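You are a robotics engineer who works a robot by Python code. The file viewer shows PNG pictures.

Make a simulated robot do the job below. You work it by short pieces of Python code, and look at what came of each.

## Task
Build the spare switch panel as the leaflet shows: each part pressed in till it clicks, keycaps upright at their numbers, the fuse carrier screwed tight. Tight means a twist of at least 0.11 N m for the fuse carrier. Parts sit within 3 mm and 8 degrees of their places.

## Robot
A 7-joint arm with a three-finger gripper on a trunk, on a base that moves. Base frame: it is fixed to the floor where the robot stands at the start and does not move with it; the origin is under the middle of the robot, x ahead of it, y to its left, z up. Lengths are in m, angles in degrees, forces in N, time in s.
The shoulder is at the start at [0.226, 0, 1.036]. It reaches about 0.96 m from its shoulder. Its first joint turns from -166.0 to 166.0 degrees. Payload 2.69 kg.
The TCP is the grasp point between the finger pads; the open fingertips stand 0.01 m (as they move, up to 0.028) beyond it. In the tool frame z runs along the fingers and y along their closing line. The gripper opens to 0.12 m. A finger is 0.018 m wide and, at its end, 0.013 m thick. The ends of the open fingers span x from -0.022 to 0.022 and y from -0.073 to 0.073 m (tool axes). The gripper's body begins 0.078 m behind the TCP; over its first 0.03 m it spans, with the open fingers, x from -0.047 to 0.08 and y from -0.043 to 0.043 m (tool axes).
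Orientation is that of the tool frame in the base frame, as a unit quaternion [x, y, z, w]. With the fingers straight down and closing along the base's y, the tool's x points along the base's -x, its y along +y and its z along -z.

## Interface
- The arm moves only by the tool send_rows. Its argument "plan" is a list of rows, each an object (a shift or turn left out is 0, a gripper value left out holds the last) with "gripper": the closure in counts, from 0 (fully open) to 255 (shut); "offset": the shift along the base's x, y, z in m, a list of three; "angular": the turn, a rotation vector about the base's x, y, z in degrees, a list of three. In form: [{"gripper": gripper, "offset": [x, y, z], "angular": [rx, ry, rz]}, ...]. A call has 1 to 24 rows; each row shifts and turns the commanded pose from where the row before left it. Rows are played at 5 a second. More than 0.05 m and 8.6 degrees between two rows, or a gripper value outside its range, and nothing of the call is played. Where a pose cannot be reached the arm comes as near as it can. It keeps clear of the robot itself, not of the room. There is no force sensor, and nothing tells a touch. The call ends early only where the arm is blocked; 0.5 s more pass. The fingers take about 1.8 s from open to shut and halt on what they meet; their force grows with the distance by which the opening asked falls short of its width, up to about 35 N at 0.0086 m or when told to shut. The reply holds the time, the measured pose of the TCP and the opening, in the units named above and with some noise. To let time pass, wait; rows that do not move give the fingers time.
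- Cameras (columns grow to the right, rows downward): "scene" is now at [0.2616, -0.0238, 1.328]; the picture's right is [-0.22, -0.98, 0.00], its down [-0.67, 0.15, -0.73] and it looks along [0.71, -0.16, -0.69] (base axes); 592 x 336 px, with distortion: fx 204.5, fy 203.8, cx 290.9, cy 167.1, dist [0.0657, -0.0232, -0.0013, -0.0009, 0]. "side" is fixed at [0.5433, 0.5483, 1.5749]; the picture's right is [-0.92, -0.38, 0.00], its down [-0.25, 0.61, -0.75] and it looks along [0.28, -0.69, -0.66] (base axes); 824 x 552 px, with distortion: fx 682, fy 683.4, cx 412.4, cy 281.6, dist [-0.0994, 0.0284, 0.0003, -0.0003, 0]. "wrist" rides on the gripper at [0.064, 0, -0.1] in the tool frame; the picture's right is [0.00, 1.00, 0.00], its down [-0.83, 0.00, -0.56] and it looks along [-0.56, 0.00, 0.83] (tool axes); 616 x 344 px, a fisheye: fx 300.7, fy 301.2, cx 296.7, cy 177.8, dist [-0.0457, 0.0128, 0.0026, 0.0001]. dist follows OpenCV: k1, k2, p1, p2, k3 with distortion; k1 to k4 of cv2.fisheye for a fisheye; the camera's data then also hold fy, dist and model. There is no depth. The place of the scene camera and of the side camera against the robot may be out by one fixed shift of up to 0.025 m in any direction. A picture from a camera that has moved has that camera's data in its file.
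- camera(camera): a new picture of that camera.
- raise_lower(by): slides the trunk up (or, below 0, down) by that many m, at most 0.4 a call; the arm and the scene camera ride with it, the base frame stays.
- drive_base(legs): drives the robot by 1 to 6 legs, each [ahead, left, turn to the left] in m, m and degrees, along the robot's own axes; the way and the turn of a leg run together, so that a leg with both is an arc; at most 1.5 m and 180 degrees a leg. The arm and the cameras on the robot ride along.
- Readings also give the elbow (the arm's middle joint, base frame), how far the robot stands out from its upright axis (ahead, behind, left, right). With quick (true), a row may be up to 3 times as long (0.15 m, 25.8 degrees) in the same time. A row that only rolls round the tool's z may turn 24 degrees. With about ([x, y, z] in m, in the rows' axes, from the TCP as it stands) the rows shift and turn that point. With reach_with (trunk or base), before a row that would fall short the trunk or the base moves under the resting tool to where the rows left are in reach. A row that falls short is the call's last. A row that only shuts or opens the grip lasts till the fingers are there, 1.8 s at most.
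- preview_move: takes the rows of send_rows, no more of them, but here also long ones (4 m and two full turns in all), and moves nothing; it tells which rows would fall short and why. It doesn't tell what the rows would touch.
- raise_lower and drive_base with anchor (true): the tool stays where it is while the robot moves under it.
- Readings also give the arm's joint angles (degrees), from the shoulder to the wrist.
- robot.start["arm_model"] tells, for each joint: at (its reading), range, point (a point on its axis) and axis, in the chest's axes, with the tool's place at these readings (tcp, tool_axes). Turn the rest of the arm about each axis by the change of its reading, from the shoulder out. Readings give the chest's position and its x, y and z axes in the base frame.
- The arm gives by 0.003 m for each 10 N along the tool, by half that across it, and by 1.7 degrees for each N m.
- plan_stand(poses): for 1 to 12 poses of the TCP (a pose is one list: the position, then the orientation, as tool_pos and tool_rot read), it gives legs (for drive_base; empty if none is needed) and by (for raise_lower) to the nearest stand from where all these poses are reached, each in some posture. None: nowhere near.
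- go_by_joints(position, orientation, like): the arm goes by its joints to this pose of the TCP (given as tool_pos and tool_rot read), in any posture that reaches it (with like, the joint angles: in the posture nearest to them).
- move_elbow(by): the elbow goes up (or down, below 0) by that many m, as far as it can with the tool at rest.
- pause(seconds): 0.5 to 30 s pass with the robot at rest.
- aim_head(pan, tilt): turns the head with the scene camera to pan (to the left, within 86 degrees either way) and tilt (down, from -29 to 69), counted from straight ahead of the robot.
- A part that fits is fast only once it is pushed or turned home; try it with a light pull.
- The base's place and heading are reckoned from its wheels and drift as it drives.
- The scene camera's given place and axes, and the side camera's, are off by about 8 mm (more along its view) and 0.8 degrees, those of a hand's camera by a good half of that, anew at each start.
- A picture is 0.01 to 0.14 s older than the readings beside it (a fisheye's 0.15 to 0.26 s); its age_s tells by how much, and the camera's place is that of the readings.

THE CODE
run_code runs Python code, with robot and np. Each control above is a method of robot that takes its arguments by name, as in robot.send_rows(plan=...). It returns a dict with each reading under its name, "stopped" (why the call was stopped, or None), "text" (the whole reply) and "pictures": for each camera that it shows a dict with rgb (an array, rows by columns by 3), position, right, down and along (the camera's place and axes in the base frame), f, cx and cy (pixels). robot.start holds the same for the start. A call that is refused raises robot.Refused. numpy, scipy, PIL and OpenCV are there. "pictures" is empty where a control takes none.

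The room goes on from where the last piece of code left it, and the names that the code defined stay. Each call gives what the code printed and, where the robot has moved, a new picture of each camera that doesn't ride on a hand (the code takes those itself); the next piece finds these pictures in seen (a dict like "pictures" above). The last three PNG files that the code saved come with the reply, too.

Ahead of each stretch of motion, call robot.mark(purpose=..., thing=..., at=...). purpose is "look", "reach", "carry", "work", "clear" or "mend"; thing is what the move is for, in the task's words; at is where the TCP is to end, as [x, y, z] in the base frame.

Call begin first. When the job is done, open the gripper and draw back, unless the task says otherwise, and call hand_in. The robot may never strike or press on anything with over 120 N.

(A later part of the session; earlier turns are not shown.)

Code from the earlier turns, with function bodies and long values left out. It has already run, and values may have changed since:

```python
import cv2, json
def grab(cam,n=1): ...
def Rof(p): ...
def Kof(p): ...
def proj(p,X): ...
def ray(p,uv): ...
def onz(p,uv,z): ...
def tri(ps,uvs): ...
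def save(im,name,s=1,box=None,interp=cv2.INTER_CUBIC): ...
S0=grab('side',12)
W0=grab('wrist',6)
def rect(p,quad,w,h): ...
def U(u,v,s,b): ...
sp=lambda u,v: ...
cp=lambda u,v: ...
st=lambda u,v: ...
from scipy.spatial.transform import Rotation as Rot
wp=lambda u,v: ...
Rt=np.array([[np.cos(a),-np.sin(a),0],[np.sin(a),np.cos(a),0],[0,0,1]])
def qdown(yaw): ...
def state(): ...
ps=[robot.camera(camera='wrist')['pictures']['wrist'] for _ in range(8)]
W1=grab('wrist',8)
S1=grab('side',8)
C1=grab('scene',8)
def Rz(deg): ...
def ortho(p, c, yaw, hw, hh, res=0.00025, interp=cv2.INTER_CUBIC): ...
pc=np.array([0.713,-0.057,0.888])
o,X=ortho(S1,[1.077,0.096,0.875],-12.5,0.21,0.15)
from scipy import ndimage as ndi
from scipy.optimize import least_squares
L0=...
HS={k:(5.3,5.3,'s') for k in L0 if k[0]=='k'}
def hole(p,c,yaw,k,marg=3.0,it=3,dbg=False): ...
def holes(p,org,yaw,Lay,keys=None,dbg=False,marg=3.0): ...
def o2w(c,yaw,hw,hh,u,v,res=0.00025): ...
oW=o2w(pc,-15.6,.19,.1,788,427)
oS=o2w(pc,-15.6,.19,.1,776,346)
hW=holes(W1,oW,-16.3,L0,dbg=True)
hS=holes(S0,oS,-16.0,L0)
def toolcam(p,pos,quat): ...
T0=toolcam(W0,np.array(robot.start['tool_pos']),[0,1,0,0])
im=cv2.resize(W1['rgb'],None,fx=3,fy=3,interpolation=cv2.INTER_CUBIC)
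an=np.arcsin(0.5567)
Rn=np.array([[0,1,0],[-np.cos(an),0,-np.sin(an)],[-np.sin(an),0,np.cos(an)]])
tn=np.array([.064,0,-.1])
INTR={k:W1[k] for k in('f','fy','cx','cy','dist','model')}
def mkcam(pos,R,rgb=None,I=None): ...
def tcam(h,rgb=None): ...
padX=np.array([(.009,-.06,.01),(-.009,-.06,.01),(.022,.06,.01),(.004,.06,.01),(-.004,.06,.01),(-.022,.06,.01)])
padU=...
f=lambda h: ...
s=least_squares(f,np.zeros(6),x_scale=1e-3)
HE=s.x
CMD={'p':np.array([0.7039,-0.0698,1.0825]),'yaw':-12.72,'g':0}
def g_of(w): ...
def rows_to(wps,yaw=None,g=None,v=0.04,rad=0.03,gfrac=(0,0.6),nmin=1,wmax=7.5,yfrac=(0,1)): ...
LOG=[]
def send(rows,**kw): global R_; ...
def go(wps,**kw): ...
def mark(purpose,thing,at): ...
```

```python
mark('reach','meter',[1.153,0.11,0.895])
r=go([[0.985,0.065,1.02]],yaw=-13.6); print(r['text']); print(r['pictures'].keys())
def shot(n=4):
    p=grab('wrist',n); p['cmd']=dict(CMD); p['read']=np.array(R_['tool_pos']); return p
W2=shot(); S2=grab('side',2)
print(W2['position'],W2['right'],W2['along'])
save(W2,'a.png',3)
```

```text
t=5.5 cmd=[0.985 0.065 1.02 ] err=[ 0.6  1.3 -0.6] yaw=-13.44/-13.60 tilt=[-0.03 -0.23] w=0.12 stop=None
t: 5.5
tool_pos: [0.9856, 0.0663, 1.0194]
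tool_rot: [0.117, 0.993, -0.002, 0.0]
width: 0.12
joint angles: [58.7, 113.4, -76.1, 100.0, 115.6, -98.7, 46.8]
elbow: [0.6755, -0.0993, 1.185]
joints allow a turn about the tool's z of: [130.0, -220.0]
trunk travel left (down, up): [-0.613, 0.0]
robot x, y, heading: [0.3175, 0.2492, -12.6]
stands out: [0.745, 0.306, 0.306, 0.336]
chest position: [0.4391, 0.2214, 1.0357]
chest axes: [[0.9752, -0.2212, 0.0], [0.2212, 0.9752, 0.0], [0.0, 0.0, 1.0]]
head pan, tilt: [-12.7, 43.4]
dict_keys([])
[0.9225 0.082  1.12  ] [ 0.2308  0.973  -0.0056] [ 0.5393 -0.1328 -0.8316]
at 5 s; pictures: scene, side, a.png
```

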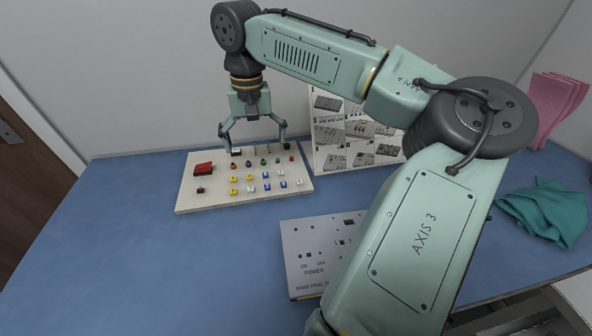

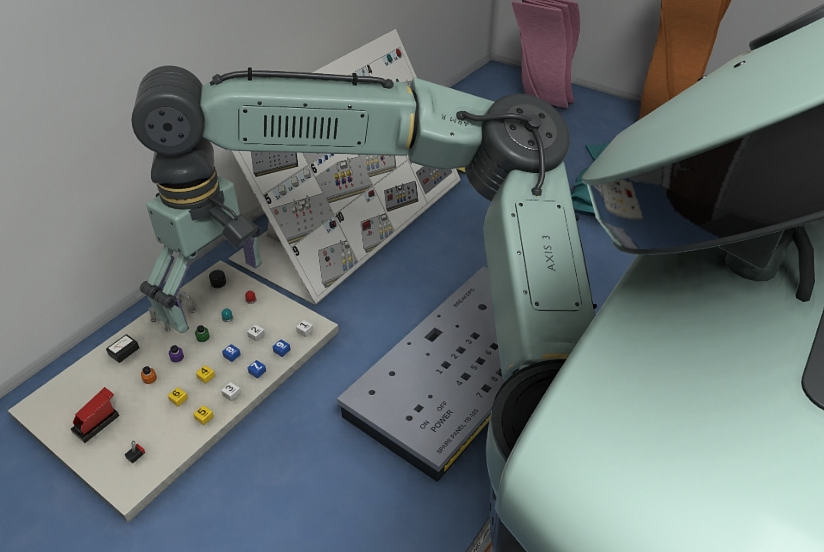

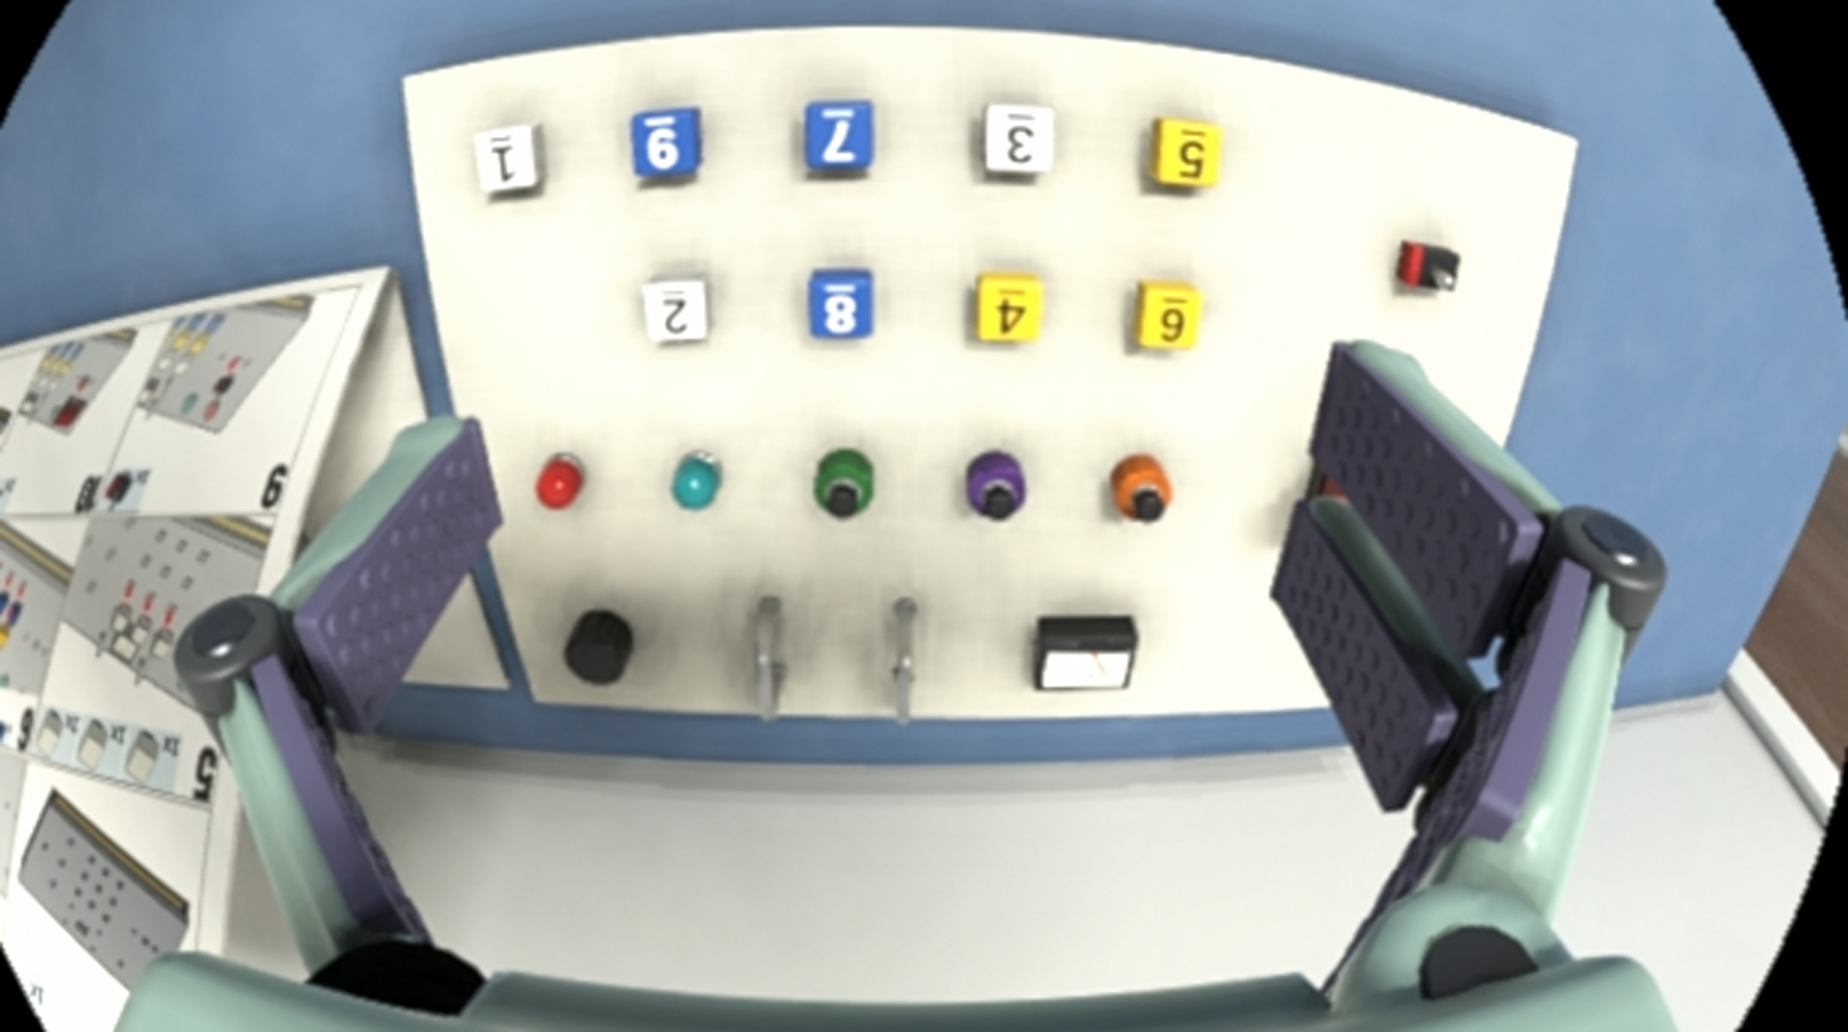

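```python
def toolpose(p):
    Rtool=(Rn.T@Rof(p)).T; return p['position']-Rtool@tn,Rtool
def wcam(pos,Rtool,h=None,rgb=None):
    h=HE if h is None else h; c=tcam(h); return mkcam(pos+Rtool@c['position'],Rof(c)@Rtool.T,rgb)
def fix(p,h=None):
    pos,R=toolpose(p); q=wcam(pos,R,h,p['rgb']); q['tp']=pos; q['tR']=R; return q
save(W2,'a.png',6,(125,0,385,245)); save(S0,'b.png',7,(90,250,345,450)); save(W1,'c.png',9,(305,185,475,315))
```

```text
at 5 s; pictures: a.png, b.png, c.png
```

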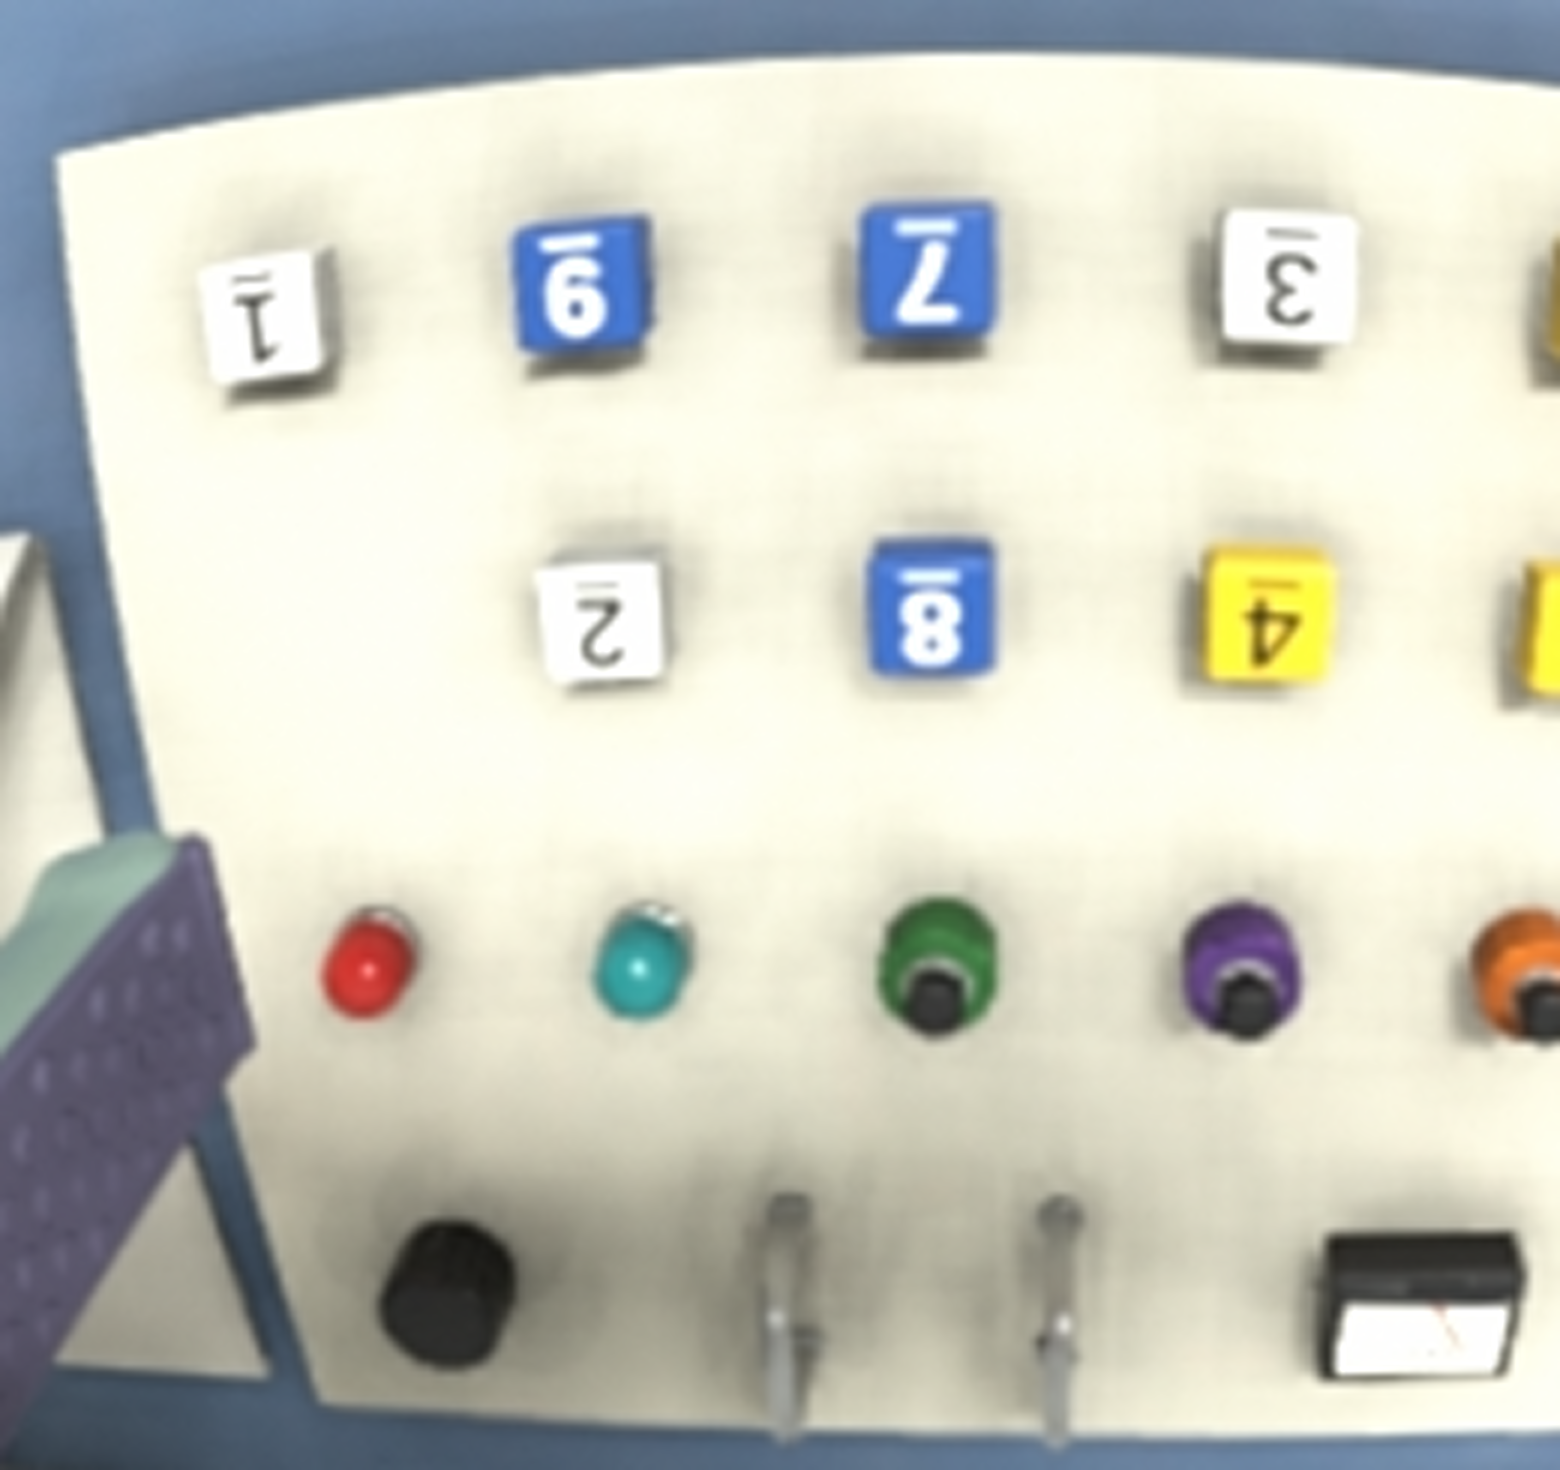

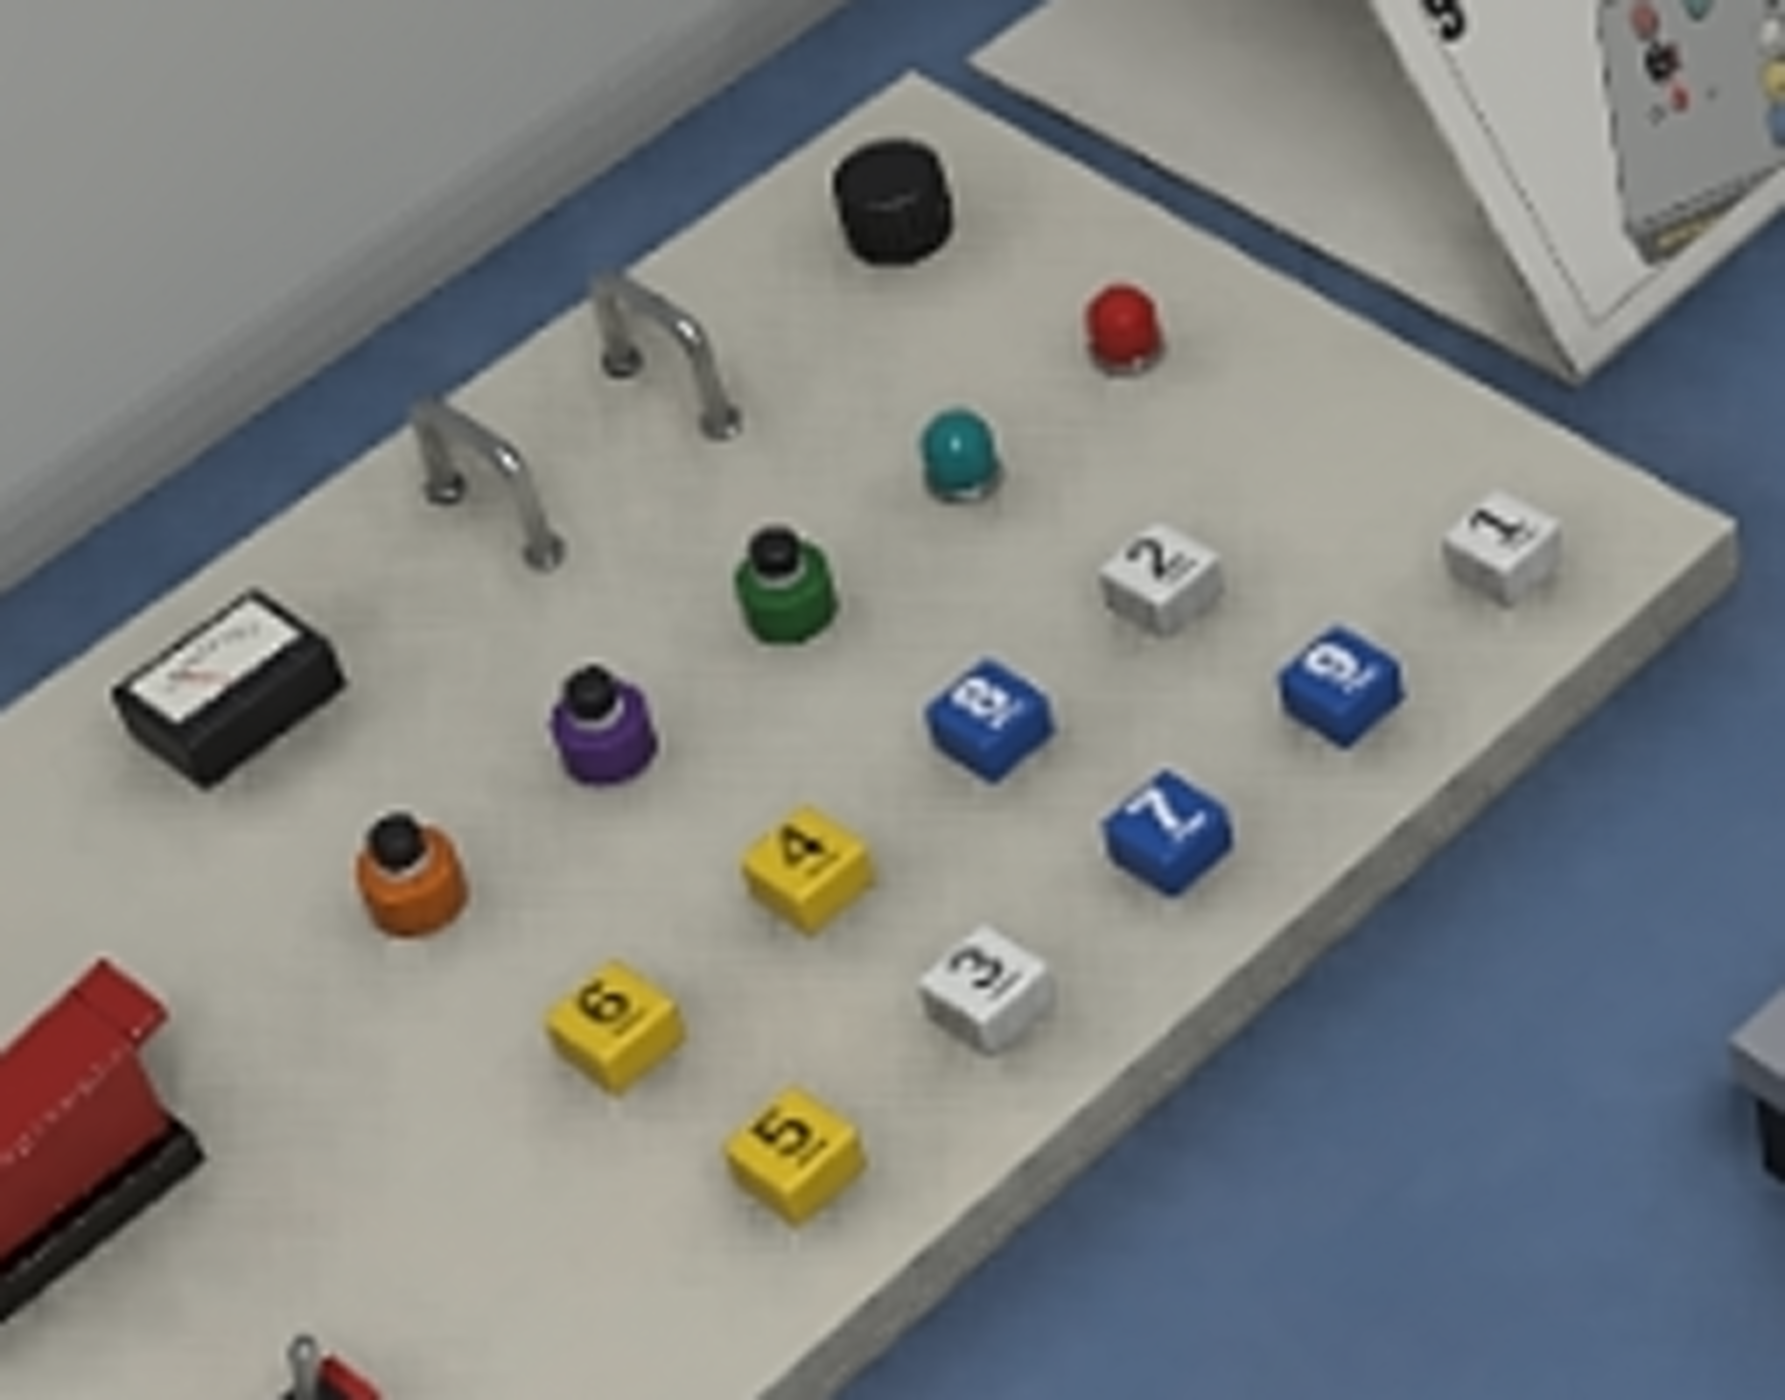

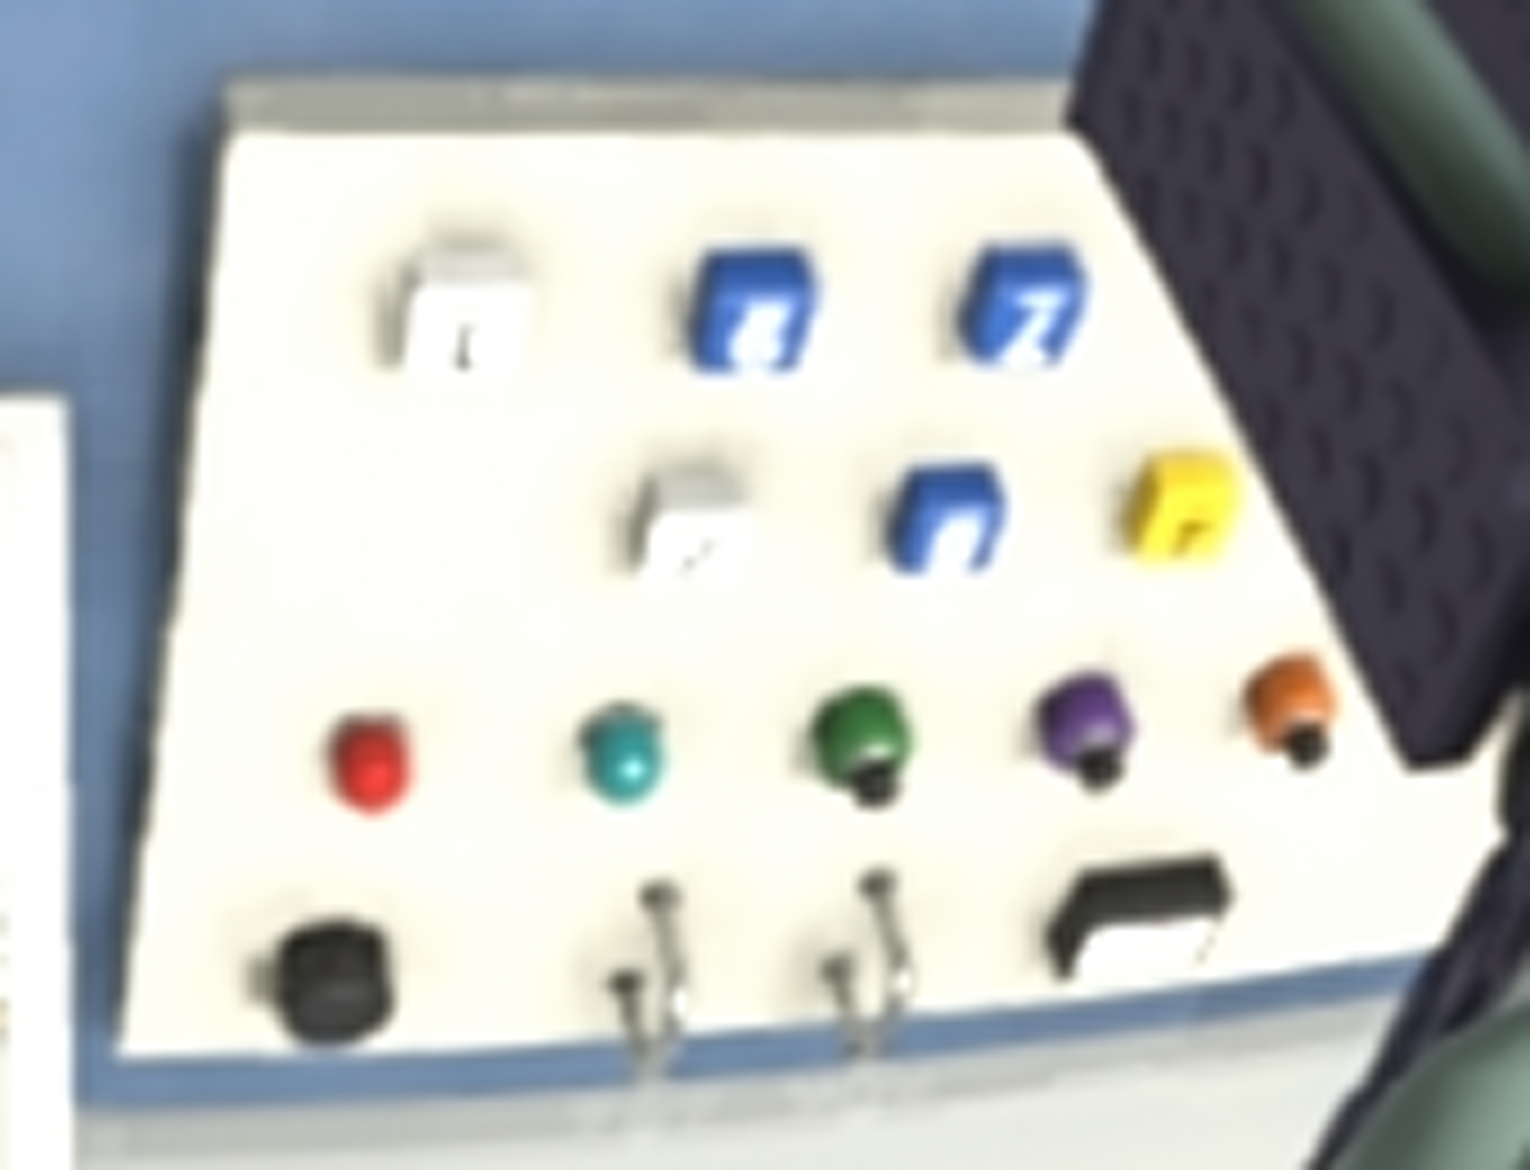

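```python
a6=lambda u,v:U(u,v,6,(125,0)); b7=lambda u,v:U(u,v,7,(90,250)); c9=lambda u,v:U(u,v,9,(305,185))
OBS={ # name: {view: uv}
'tFR':{'W2':a6(56,155),'S':b7(1735,522),'W1':c9(230,135)},
'tBR':{'W2':a6(322,1403),'S':b7(912,71),'W1':c9(118,1055)},
'tFL':{'W2':wp(1578,141),'S':st(510,1103)},
'tBL':{'S':st(33,683)},
'K1':{'W2':a6(260,320),'S':b7(1498,530),'W1':c9(466,330)},
'K9':{'W2':a6(574,287),'S':b7(1336,668),'W1':c9(760,328)},
'K7':{'W2':a6(927,272),'S':b7(1163,815),'W1':c9(1038,322)},
'K3':{'W2':a6(1290,277),'S':b7(983,972)},
'K5':{'W2':wp(1191,153),'S':b7(789,1136)},
'K2':{'W2':a6(600,622),'S':b7(1157,563),'W1':c9(698,545)},
'K8':{'W2':a6(930,617),'S':b7(985,702),'W1':c9(955,535)},
'K4':{'W2':a6(1272,623),'S':b7(802,850)},
'K6':{'W2':wp(1171,320),'S':b7(608,1008)},
'Bg':{'W2':a6(934,1008),'S':b7(773,544),'W1':c9(875,790)},
'Bp':{'W2':a6(1247,1010),'S':b7(590,684),'W1':c9(1100,772)},
'Bo':{'W2':a6(1544,1015),'S':b7(394,833),'W1':c9(1307,752)},
'Fu':{'W2':a6(442,1312),'S':b7(889,173),'W1':c9(333,1010)},
'rRf':{'W2':a6(790,1215),'S':b7(720,422),'W1':c9(659,895)},
'rLf':{'W2':a6(1061,1218),'S':b7(543,552),'W1':c9(877,885)},
'rRb':{'W2':a6(800,1343),'S':b7(621,360),'W1':c9(625,984)},
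'rLb':{'W2':a6(1056,1343),'S':b7(445,488),'W1':c9(837,970)},
'dFR':{'W2':a6(1342,1303),'S':b7(302,633)},'dFL':{'W2':a6(1511,1302),'S':b7(178,724)},'dBR':{'W2':a6(1335,1373),'S':b7(254,598)},'dBL':{'W2':a6(1497,1372),'S':b7(130,688)},
'mbFR':{'W2':a6(1327,1234),'S':b7(347,681)},'mbFL':{'W2':a6(1516,1233),'S':b7(205,789)},
'Lr':{'W2':a6(361,978),'S':b7(1121,317)},'Lt':{'W2':a6(637,977),'S':b7(957,444)},
'lBL':{'W2':a6(30,535),'S':b7(1580,374),'W1':c9(66,400)},'lbase':{'W2':a6(269,1378),'S':b7(968,60)},
}
LAY={k:np.array(v,float) for k,v in L0.items()}
for k in LAY:
    v=[(onz(S0,hS[k],.888)-oS)@Rz(-16.0)*1e3]+([(onz(W1,hW[k],.888)-oW)@Rz(-16.3)*1e3] if k in hW else [])
    LAY[k]=np.mean(v,0)[:2]
LAY={k:v-LAY['k2'] for k,v in LAY.items()}
def pert(pos,R,x): return pos+x[:3],Rot.from_rotvec(x[3:6]).as_matrix()@R
names=list(OBS); hk=list(LAY)
def unpack(x):
    h=x[:6]; cams={'W1':wcam(*pert(*toolpose(W1),x[6:12]),h),'W2':wcam(*pert(*toolpose(W2),x[12:18]),h)}
    cams['S']=mkcam(S0['position']+x[18:21],Rof(S0)@Rot.from_rotvec(x[21:24]).as_matrix().T,S0['rgb'],{k:S0[k] for k in INTR})
    return h,cams,x[24:27],x[27],x[28],x[29:29+3*len(names)].reshape(-1,3)
def fba(x):
    h,cams,org,yaw,sc,Xs=unpack(x); r=[((proj(tcam(h),padX)-padU)/.7).ravel(),h[:3]/.004,h[3:]/np.radians(.4)]
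    for o in(6,12): r+=[x[o:o+3]/.0005,x[o+3:o+6]/np.radians(.15)]
    r+=[x[18:21]/.03,x[21:24]/.03]
    for v,hs in(('W1',hW),('S',hS)):
        X=np.array([org+Rz(yaw)@np.r_[LAY[k]*sc/1e3,0] for k in hs]); r.append(((proj(cams[v],X)-np.array(list(hs.values())))/.25).ravel())
    D=dict(zip(names,Xs))
    for n in names:
        for v,uv in OBS[n].items(): r.append((proj(cams[v],D[n])-uv)/.5)
    r.append(np.array([D[n][2]-D['tFR'][2] for n in('tBR','tFL','tBL')])/.0002)
    z=np.array([D['K%d'%i][2] for i in range(1,10)]); r.append((z-z.mean())/.0003)
    return np.concatenate(r)
x0=np.r_[HE,np.zeros(12),[-.02,0,0,0,0,0],oW,-16.3,1,np.array([onz(S0,OBS[n]['S'],.875) for n in names]).ravel()]
s=least_squares(fba,x0,x_scale='jac',loss='soft_l1'); h,cams,PO,PY,sc,Xs=unpack(s.x); D=dict(zip(names,Xs))
print('rms',np.sqrt(np.mean(s.fun**2)),'HE',h[:3]*1e3,np.degrees(h[3:]));print(s.x[6:24]);print('panel',PO,PY,sc)
e=D['tFL']-D['tFR']; e2=D['tBL']-D['tBR']; TY=np.degrees(np.arctan2(-(e+e2)[0],(e+e2)[1])); print('tray yaw',TY)
for n in names: print(n,D[n],np.round((D[n]-D['tFR'])@Rz(TY)*1e3,1))
HE=h.copy(); SC=cams['S']
print('wall',onz(cams['W2'],wp(900,763),D['lbase'][2]-.002)@Rt, D['dBR']@Rt)
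```

```text
rms 0.5259095396997376 HE [-2.4251 -0.2255  3.0128] [ 0.2974 -0.1188 -0.0274]
[ 0.     -0.      0.      0.0006  0.0004 -0.0022 -0.      0.     -0.     -0.0014 -0.0007  0.0014 -0.009  -0.003  -0.0062 -0.0015  0.0038 -0.0086]
panel [ 0.706  -0.0641  0.8887] -16.370736986685433 0.9896534578112145
tray yaw -13.504465176678536
tFR [ 0.8948 -0.0673  0.863 ] [0. 0. 0.]
tBR [ 1.1397 -0.1275  0.863 ] [252.3  -1.3   0. ]
tFL [0.9843 0.3036 0.863 ] [  0.5 381.6   0. ]
tBL [1.2285 0.2441 0.863 ] [251.8 380.8   0. ]
K1 [ 0.9329 -0.0369  0.8747] [30.  38.5 11.7]
K9 [0.9442 0.0097 0.8747] [30.1 86.5 11.8]
K7 [0.9556 0.0568 0.8748] [ 30.1 134.9  11.8]
K3 [0.9666 0.1036 0.8748] [ 30.  183.   11.8]
K5 [0.9781 0.1503 0.8748] [ 30.2 231.1  11.9]
K2 [ 0.9928 -0.0019  0.8747] [80.1 86.5 11.8]
K8 [1.0043 0.0447 0.8747] [ 80.3 134.5  11.8]
K4 [1.0158 0.0917 0.8748] [ 80.5 182.9  11.8]
K6 [1.0272 0.1383 0.8748] [ 80.8 230.9  11.8]
Bg [1.063  0.0303 0.8828] [140.8 134.2  19.9]
Bp [1.0738 0.077  0.8832] [140.4 182.2  20.3]
Bo [1.0855 0.1235 0.8828] [140.9 230.1  19.9]
Fu [ 1.1093 -0.0784  0.8788] [211.2  39.3  15.8]
rRf [ 1.1098 -0.0101  0.8648] [195.8 105.8   1.9]
rLf [1.1209 0.0372 0.8653] [195.5 154.4   2.4]
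rRb [ 1.1408 -0.018   0.8649] [227.7 105.4   1.9]
rLb [1.1517 0.0295 0.8648] [227.3 154.1   1.8]
dFR [1.1423 0.0839 0.8769] [205.4 204.9  14. ]
dFL [1.1487 0.1144 0.878 ] [204.5 236.   15.1]
dBR [1.1573 0.0806 0.8785] [220.8 205.1  15.5]
dBL [1.1643 0.1106 0.8789] [220.6 235.9  15.9]
mbFR [1.1353 0.0834 0.8655] [198.7 202.7   2.5]
mbFL [1.1436 0.1181 0.8652] [198.6 238.4   2.3]
Lr [ 1.0415 -0.065   0.872 ] [142.1  36.6   9. ]
Lt [ 1.0524 -0.0174  0.8725] [141.6  85.4   9.6]
lBL [ 0.9523 -0.1037  0.853 ] [ 64.5 -21.9 -10. ]
lbase [ 1.1443 -0.1515  0.846 ] [262.3 -23.6 -16.9]
wall [1.1921 0.2805 0.844 ] [1.1113 0.333  0.8785]
at 5 s; pictures: none, as the robot has not moved
```

```python
TO=D['tFR'].copy(); LAY={k:v*sc for k,v in LAY.items()}
def tw(a,b,h=0): return TO+Rz(TY)@np.array([a,b,h])/1e3
def pw(k,h=0): return PO+Rz(PY)@np.r_[LAY[k] if isinstance(k,str) else k,h]/1e3
TIP=0.028
m=tw(211.3,220.5,15); print(m)
go([m+[0,0,0.085]-Rz(TY)@[0.02,0,0],m+[0,0,0.012+TIP]],yaw=TY,g=g_of(0.05))
W3=shot(); F=fix(W3); print(F['tp'],R_['elbow'])
save(W3,'a.png',3); save(W3,'b.png',8,(210,90,400,260))
```

```text
[1.1517 0.0977 0.878 ]
t=7.7 cmd=[1.1517 0.0977 0.918 ] err=[0.6 0.2 1.1] yaw=-13.78/-13.50 tilt=[-0.01 -0.11] w=0.0501 stop=None
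[1.1526 0.0992 0.9189] [0.8131, -0.0183, 1.1222]
at 8 s; pictures: scene, side, a.png, b.png
```

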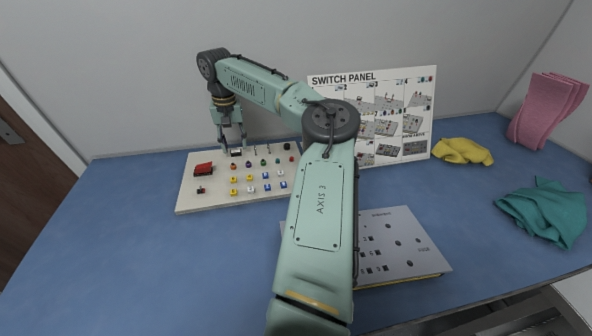

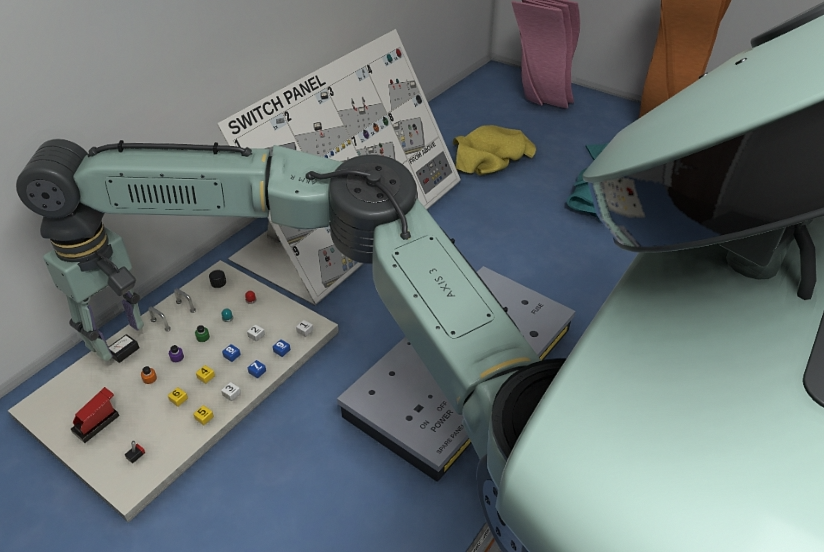

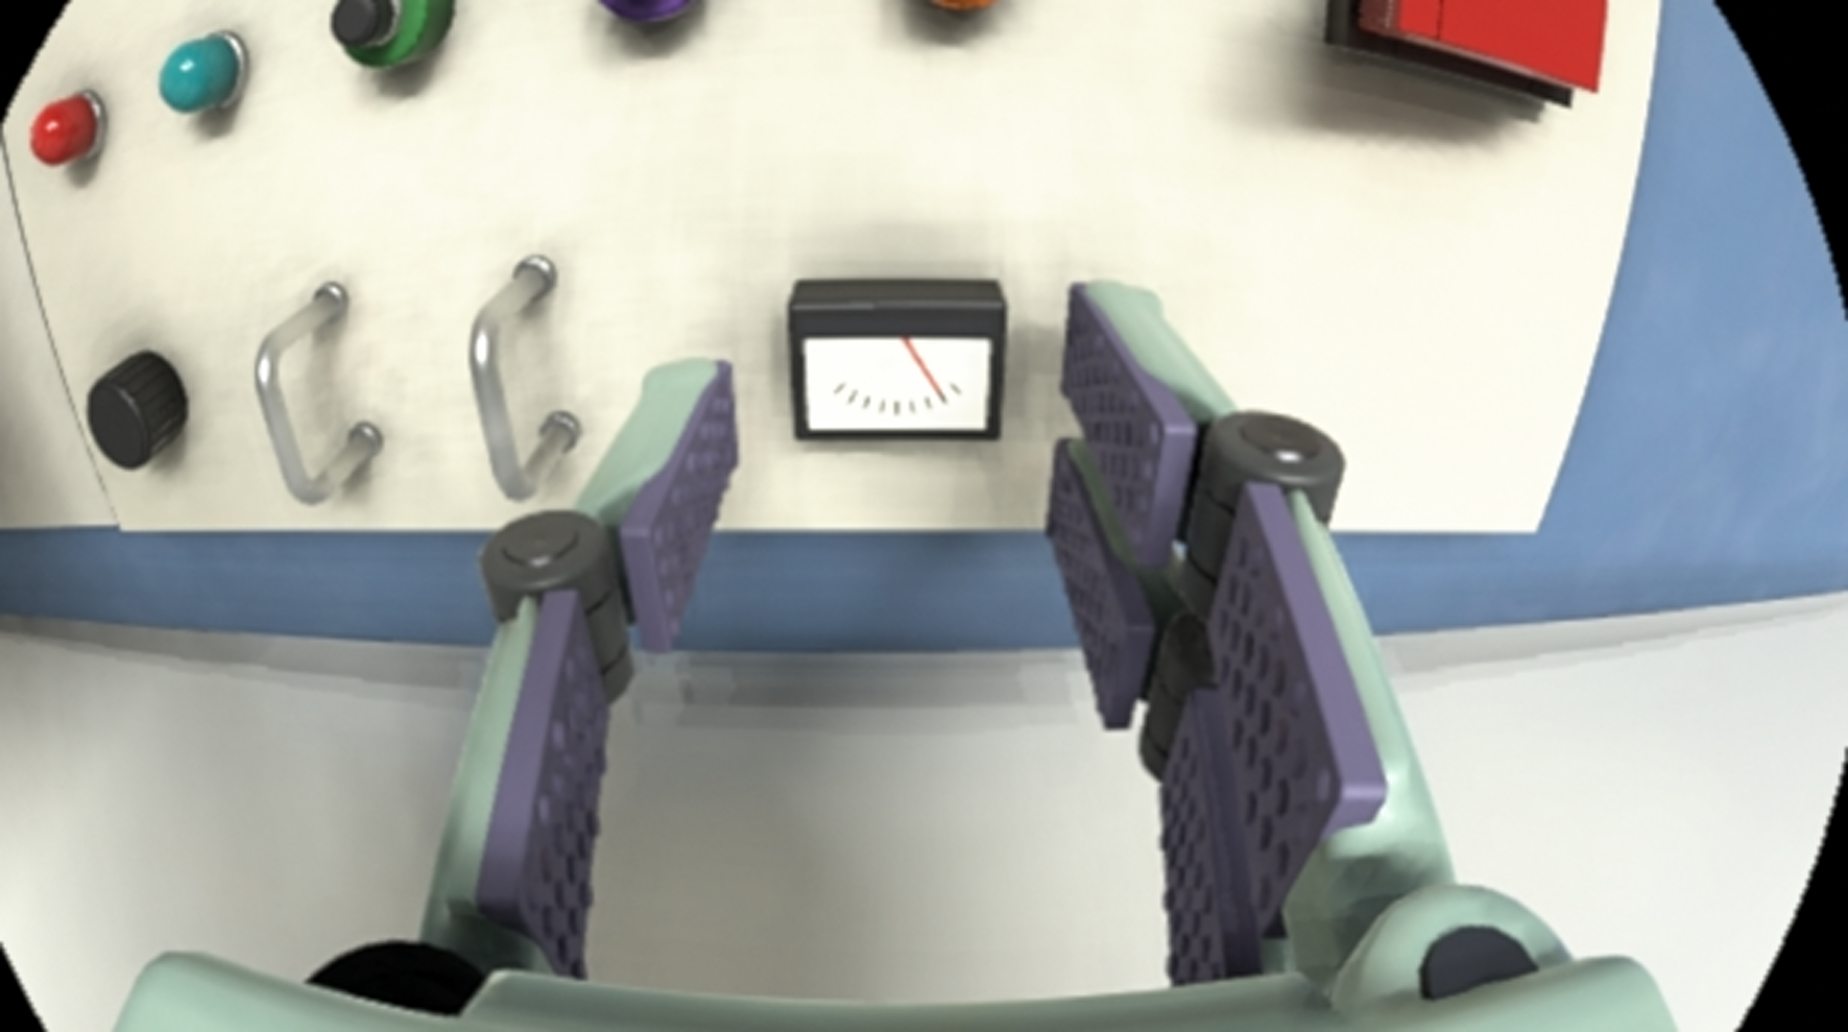

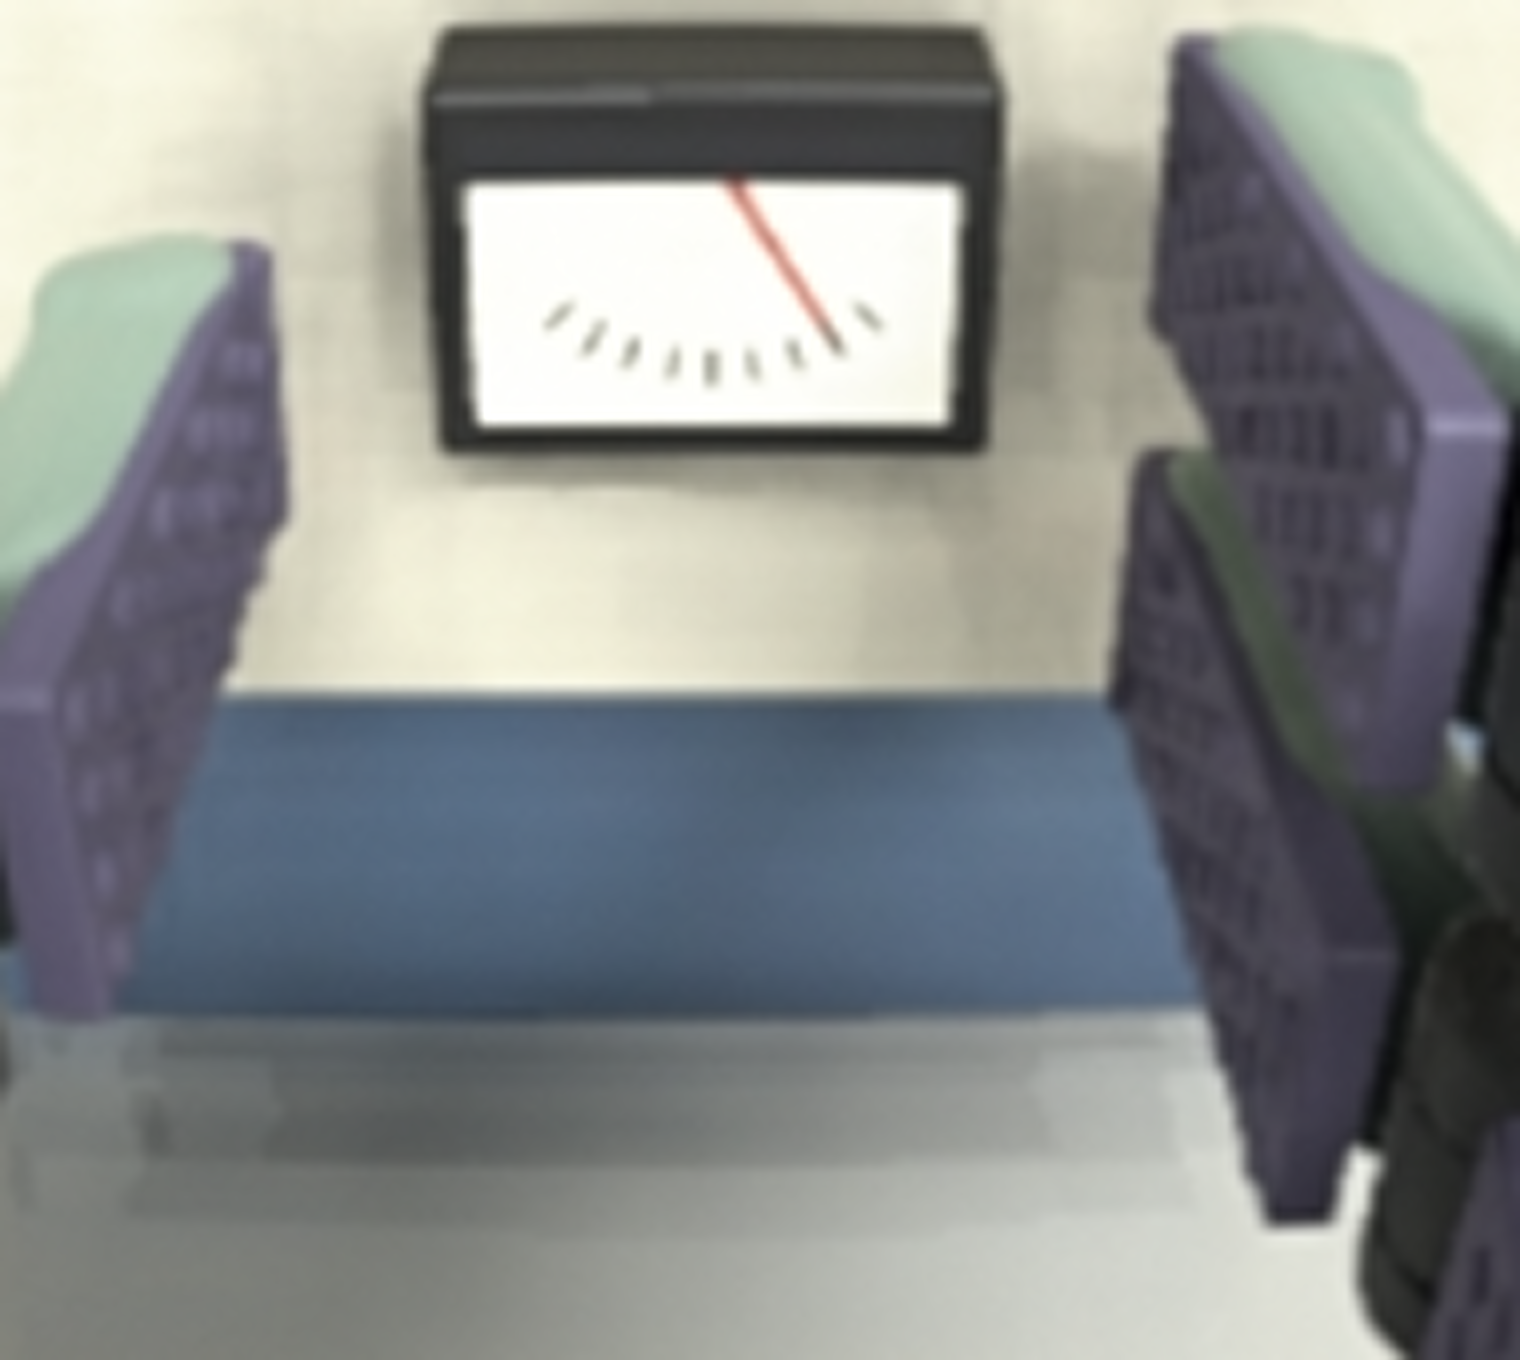

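```python
b8=lambda u,v:U(u,v,8,(210,90))
def addobs(v,d):
    for k,uv in d.items(): OBS.setdefault(k,{})[v]=uv
addobs('W3',{'dFR':b8(463,184),'dFL':b8(963,184),'dBR':b8(476,428),'dBL':b8(950,425),'mbFR':b8(441,26),'mbFL':b8(982,26),'tBR':wp(120,530),'tBL':wp(1537,531),
 'rRf':wp(331,301),'rLf':wp(536,276),'rRb':wp(365,441),'rLb':wp(560,431),'Fu':wp(118,421),'Bg':wp(353,18)})
for k in('Lr','Lt'): OBS.pop(k)
PADS=[(0.12,padU,.01),(0.0501,np.array([b8(271,240),b8(291,523),b8(1173,34),b8(1149,330),b8(1136,450),b8(1108,712)]),None)]
VW={'W1':W1,'W2':W2,'W3':W3}; HV={'W1':hW,'S':hS}
def padpts(w,z): X=padX.copy(); X[:,1]*=w/.12; X[:,2]=z; return X
def BA(verbose=True):
    global HE,SC,PO,PY,D,CAMS,LAY,TY,TO
    names=list(OBS); vs=list(VW); n=len(vs); tp={v:toolpose(VW[v]) for v in vs}
    def un(x):
        h=x[:6]; cams={v:wcam(*pert(*tp[v],x[17+6*i:23+6*i]),h,VW[v]['rgb']) for i,v in enumerate(vs)}
        cams['S']=mkcam(S0['position']+x[6:9],Rof(S0)@Rot.from_rotvec(x[9:12]).as_matrix().T,S0['rgb'],{k:S0[k] for k in INTR})
        o=17+6*n; return h,cams,x[12:15],x[15],x[16],x[o:o+len(PADS)],dict(zip(names,x[o+len(PADS):].reshape(-1,3)))
    def f(x):
        h,cams,org,yaw,sc,tz,D=un(x); r=[h[:3]/.004,h[3:]/np.radians(.4),x[6:12]/.03]
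        for (w,uv,z),t in zip(PADS,tz): r+=[((proj(tcam(h),padpts(w,t))-uv)/.7).ravel(),[(t-z)/.0004 if z else (t-.027)/.002]]
        for i in range(n): r+=[x[17+6*i:20+6*i]/.0006,x[20+6*i:23+6*i]/np.radians(.15)]
        for v,hs in HV.items():
            X=np.array([org+Rz(yaw)@np.r_[LAY[k]*sc/1e3,0] for k in hs]); r.append(((proj(cams[v],X)-np.array(list(hs.values())))/.25).ravel())
        for v in cams:
            ks=[k for k in names if v in OBS[k]]
            if ks: r.append(((proj(cams[v],np.array([D[k] for k in ks]))-np.array([OBS[k][v] for k in ks]))/.5).ravel())
        r.append(np.array([D[k][2]-D['tFR'][2] for k in names if k[0] in'th' and k!='tFR'])/.0002)
        z=np.array([D['K%d'%i][2] for i in range(1,10)]); r.append((z-z.mean())/.0003)
        return np.concatenate(r)
    X0=[D[k] if k in D else onz(fix(VW[list(OBS[k])[0]]),list(OBS[k].values())[0],.865) for k in names]
    x0=np.r_[HE,[-.009,-.003,-.006,-.0015,.0038,-.0086],PO,PY,1,np.zeros(6*n),[z or .027 for w,uv,z in PADS],np.ravel(X0)]
    s=least_squares(f,x0,x_scale='jac',loss='soft_l1',max_nfev=30); h,CAMS,PO,PY,sc,tz,D=un(s.x); HE=h.copy(); SC=CAMS['S']; LAY={k:v*sc for k,v in LAY.items()}
    e=D['tFL']-D['tFR']+D['tBL']-D['tBR']; TY=np.degrees(np.arctan2(-e[0],e[1])); TO=D['tFR'].copy()
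    print('rms',np.sqrt(np.mean(s.fun**2)),'HE',h[:3]*1e3,np.degrees(h[3:]),'tips',tz,'panel',PO,PY,sc,'tray',TO,TY)
    for i,v in enumerate(vs):
        pos,R=pert(*tp[v],s.x[17+6*i:23+6*i]); c=VW[v].get('cmd')
        print(v,'adj',np.round(s.x[17+6*i:20+6*i]*1e3,2),np.round(np.degrees(s.x[20+6*i:23+6*i]),2),'vs cmd',None if c is None else (np.round((pos-c['p'])*1e3,2),round(np.degrees(np.arctan2(-R[1,0],-R[0,0]))-c['yaw'],2)),'tilt',np.round(np.degrees(R[:2,2]),2))
    if verbose:
        for k in names: print(k,np.round((D[k]-TO)@Rz(TY)*1e3,1),end='; ')
BA()
c=CAMS['W3']; zt=np.mean([D[k][2] for k in('dFR','dFL','dBR','dBL')])
print()
for uv in[(424,92),(1004,90),(441,452),(987,450)]: print((onz(c,b8(*uv),zt-.0005)-TO)@Rz(TY)*1e3)
```

```text
rms 0.5266077714025779 HE [-2.6057 -0.3564  2.9308] [ 0.3115 -0.0941 -0.1696] tips [0.01   0.0271] panel [ 0.7062 -0.0642  0.8889] -16.190928746337427 0.9998590888878847 tray [ 0.895  -0.0666  0.8637] -13.32823797058604
W1 adj [ 0.16 -0.09  0.17] [ 0.03 -0.02 -0.09] vs cmd None tilt [-0.03  0.03]
W2 adj [-0.12  0.67  0.24] [-0.02 -0.03  0.11] vs cmd (array([-0.63,  2.39,  0.14]), np.float64(0.36)) tilt [-0.13 -0.31]
W3 adj [-0.04 -0.45 -0.49] [-0.07  0.03  0.  ] vs cmd (array([0.88, 1.04, 0.48]), np.float64(-0.1)) tilt [-0.07  0.03]
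tFR [0. 0. 0.]; tBR [251.9  -1.3   0. ]; tFL [  0.3 381.2  -0. ]; tBL [251.6 381.2   0. ]; K1 [30.2 38.3 11.1]; K9 [30.2 86.2 11.2]; K7 [ 30.3 134.7  11.2]; K3 [ 30.2 182.7  11.2]; K5 [ 30.4 230.9  11.2]; K2 [80.3 86.3 11.1]; K8 [ 80.5 134.3  11.2]; K4 [ 80.8 182.7  11.2]; K6 [ 81.  230.7  11.2]; Bg [141.2 133.8  19.3]; Bp [140.7 182.   19.6]; Bo [141.2 229.9  19.2]; Fu [211.2  39.1  15.5]; rRf [195.7 105.8   1.3]; rLf [195.5 154.4   1.7]; rRb [228.3 105.2   0.9]; rLb [227.8 153.9   1.1]; dFR [205.4 204.9  13.5]; dFL [205.1 235.7  14.2]; dBR [222.1 205.   14.1]; dBL [221.4 235.6  14.9]; mbFR [198.7 202.6   2. ]; mbFL [198.7 238.    1.7]; lBL [ 64.6 -22.1 -10.6]; lbase [262.6 -23.8 -17.8]; 
[199.2169 202.8263  13.6371]
[199.0358 237.9978  13.6371]
[224.0864 202.6569  13.6371]
[223.8833 238.2281  13.6371]
at 8 s; pictures: none, as the robot has not moved
```

```python
def cam2tool(c,h=None):
    t=tcam(HE if h is None else h); R=(Rof(t).T@Rof(c)).T; return c['position']-R@t['position'],R
def yawof(R): return np.degrees(np.arctan2(-R[1,0],-R[0,0]))
def grip(w): return send([{'gripper':g_of(w)}])
TIP=0.0275
pos,R=cam2tool(CAMS['W3']); tg=tw(211.5,220.4,5.2)+[0,0,TIP]; d=tg-pos; print(d)
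go([CMD['p']+[d[0],d[1],-0.008],CMD['p']+d],yaw=CMD['yaw']+TY-yawof(R),v=0.015)
W4=shot(2)
grip(0.024)
W5=shot(2)
mark('carry','meter',pw('meter',3.5)+[0,0,TIP])
go([CMD['p']+[0,0,0.035]],v=0.02)
W6=shot(4)
save(np.hstack([w['rgb'][40:230,215:385] for w in(W4,W5,W6)]),'a.png',3.5)
save(grab('side',3),'b.png',8,(60,270,200,390))
```

```text
[-0.001   0.0004 -0.022 ]
t=8.4 cmd=[1.1507 0.0981 0.896 ] err=[1.1 1.8 0.3] yaw=-13.21/-13.23 tilt=[ 0.11 -0.01] w=0.0501 stop=None
t=9.4 cmd=[1.1507 0.0981 0.896 ] err=[1.1 1.9 0.3] yaw=-13.21/-13.23 tilt=[ 0.11 -0.01] w=0.0358 stop=None
t=10.5 cmd=[1.1507 0.0981 0.931 ] err=[1.7 0.5 2. ] yaw=-13.21/-13.23 tilt=[ 0.11 -0.01] w=0.0358 stop=None
at 10 s; pictures: scene, side, a.png, b.png
```

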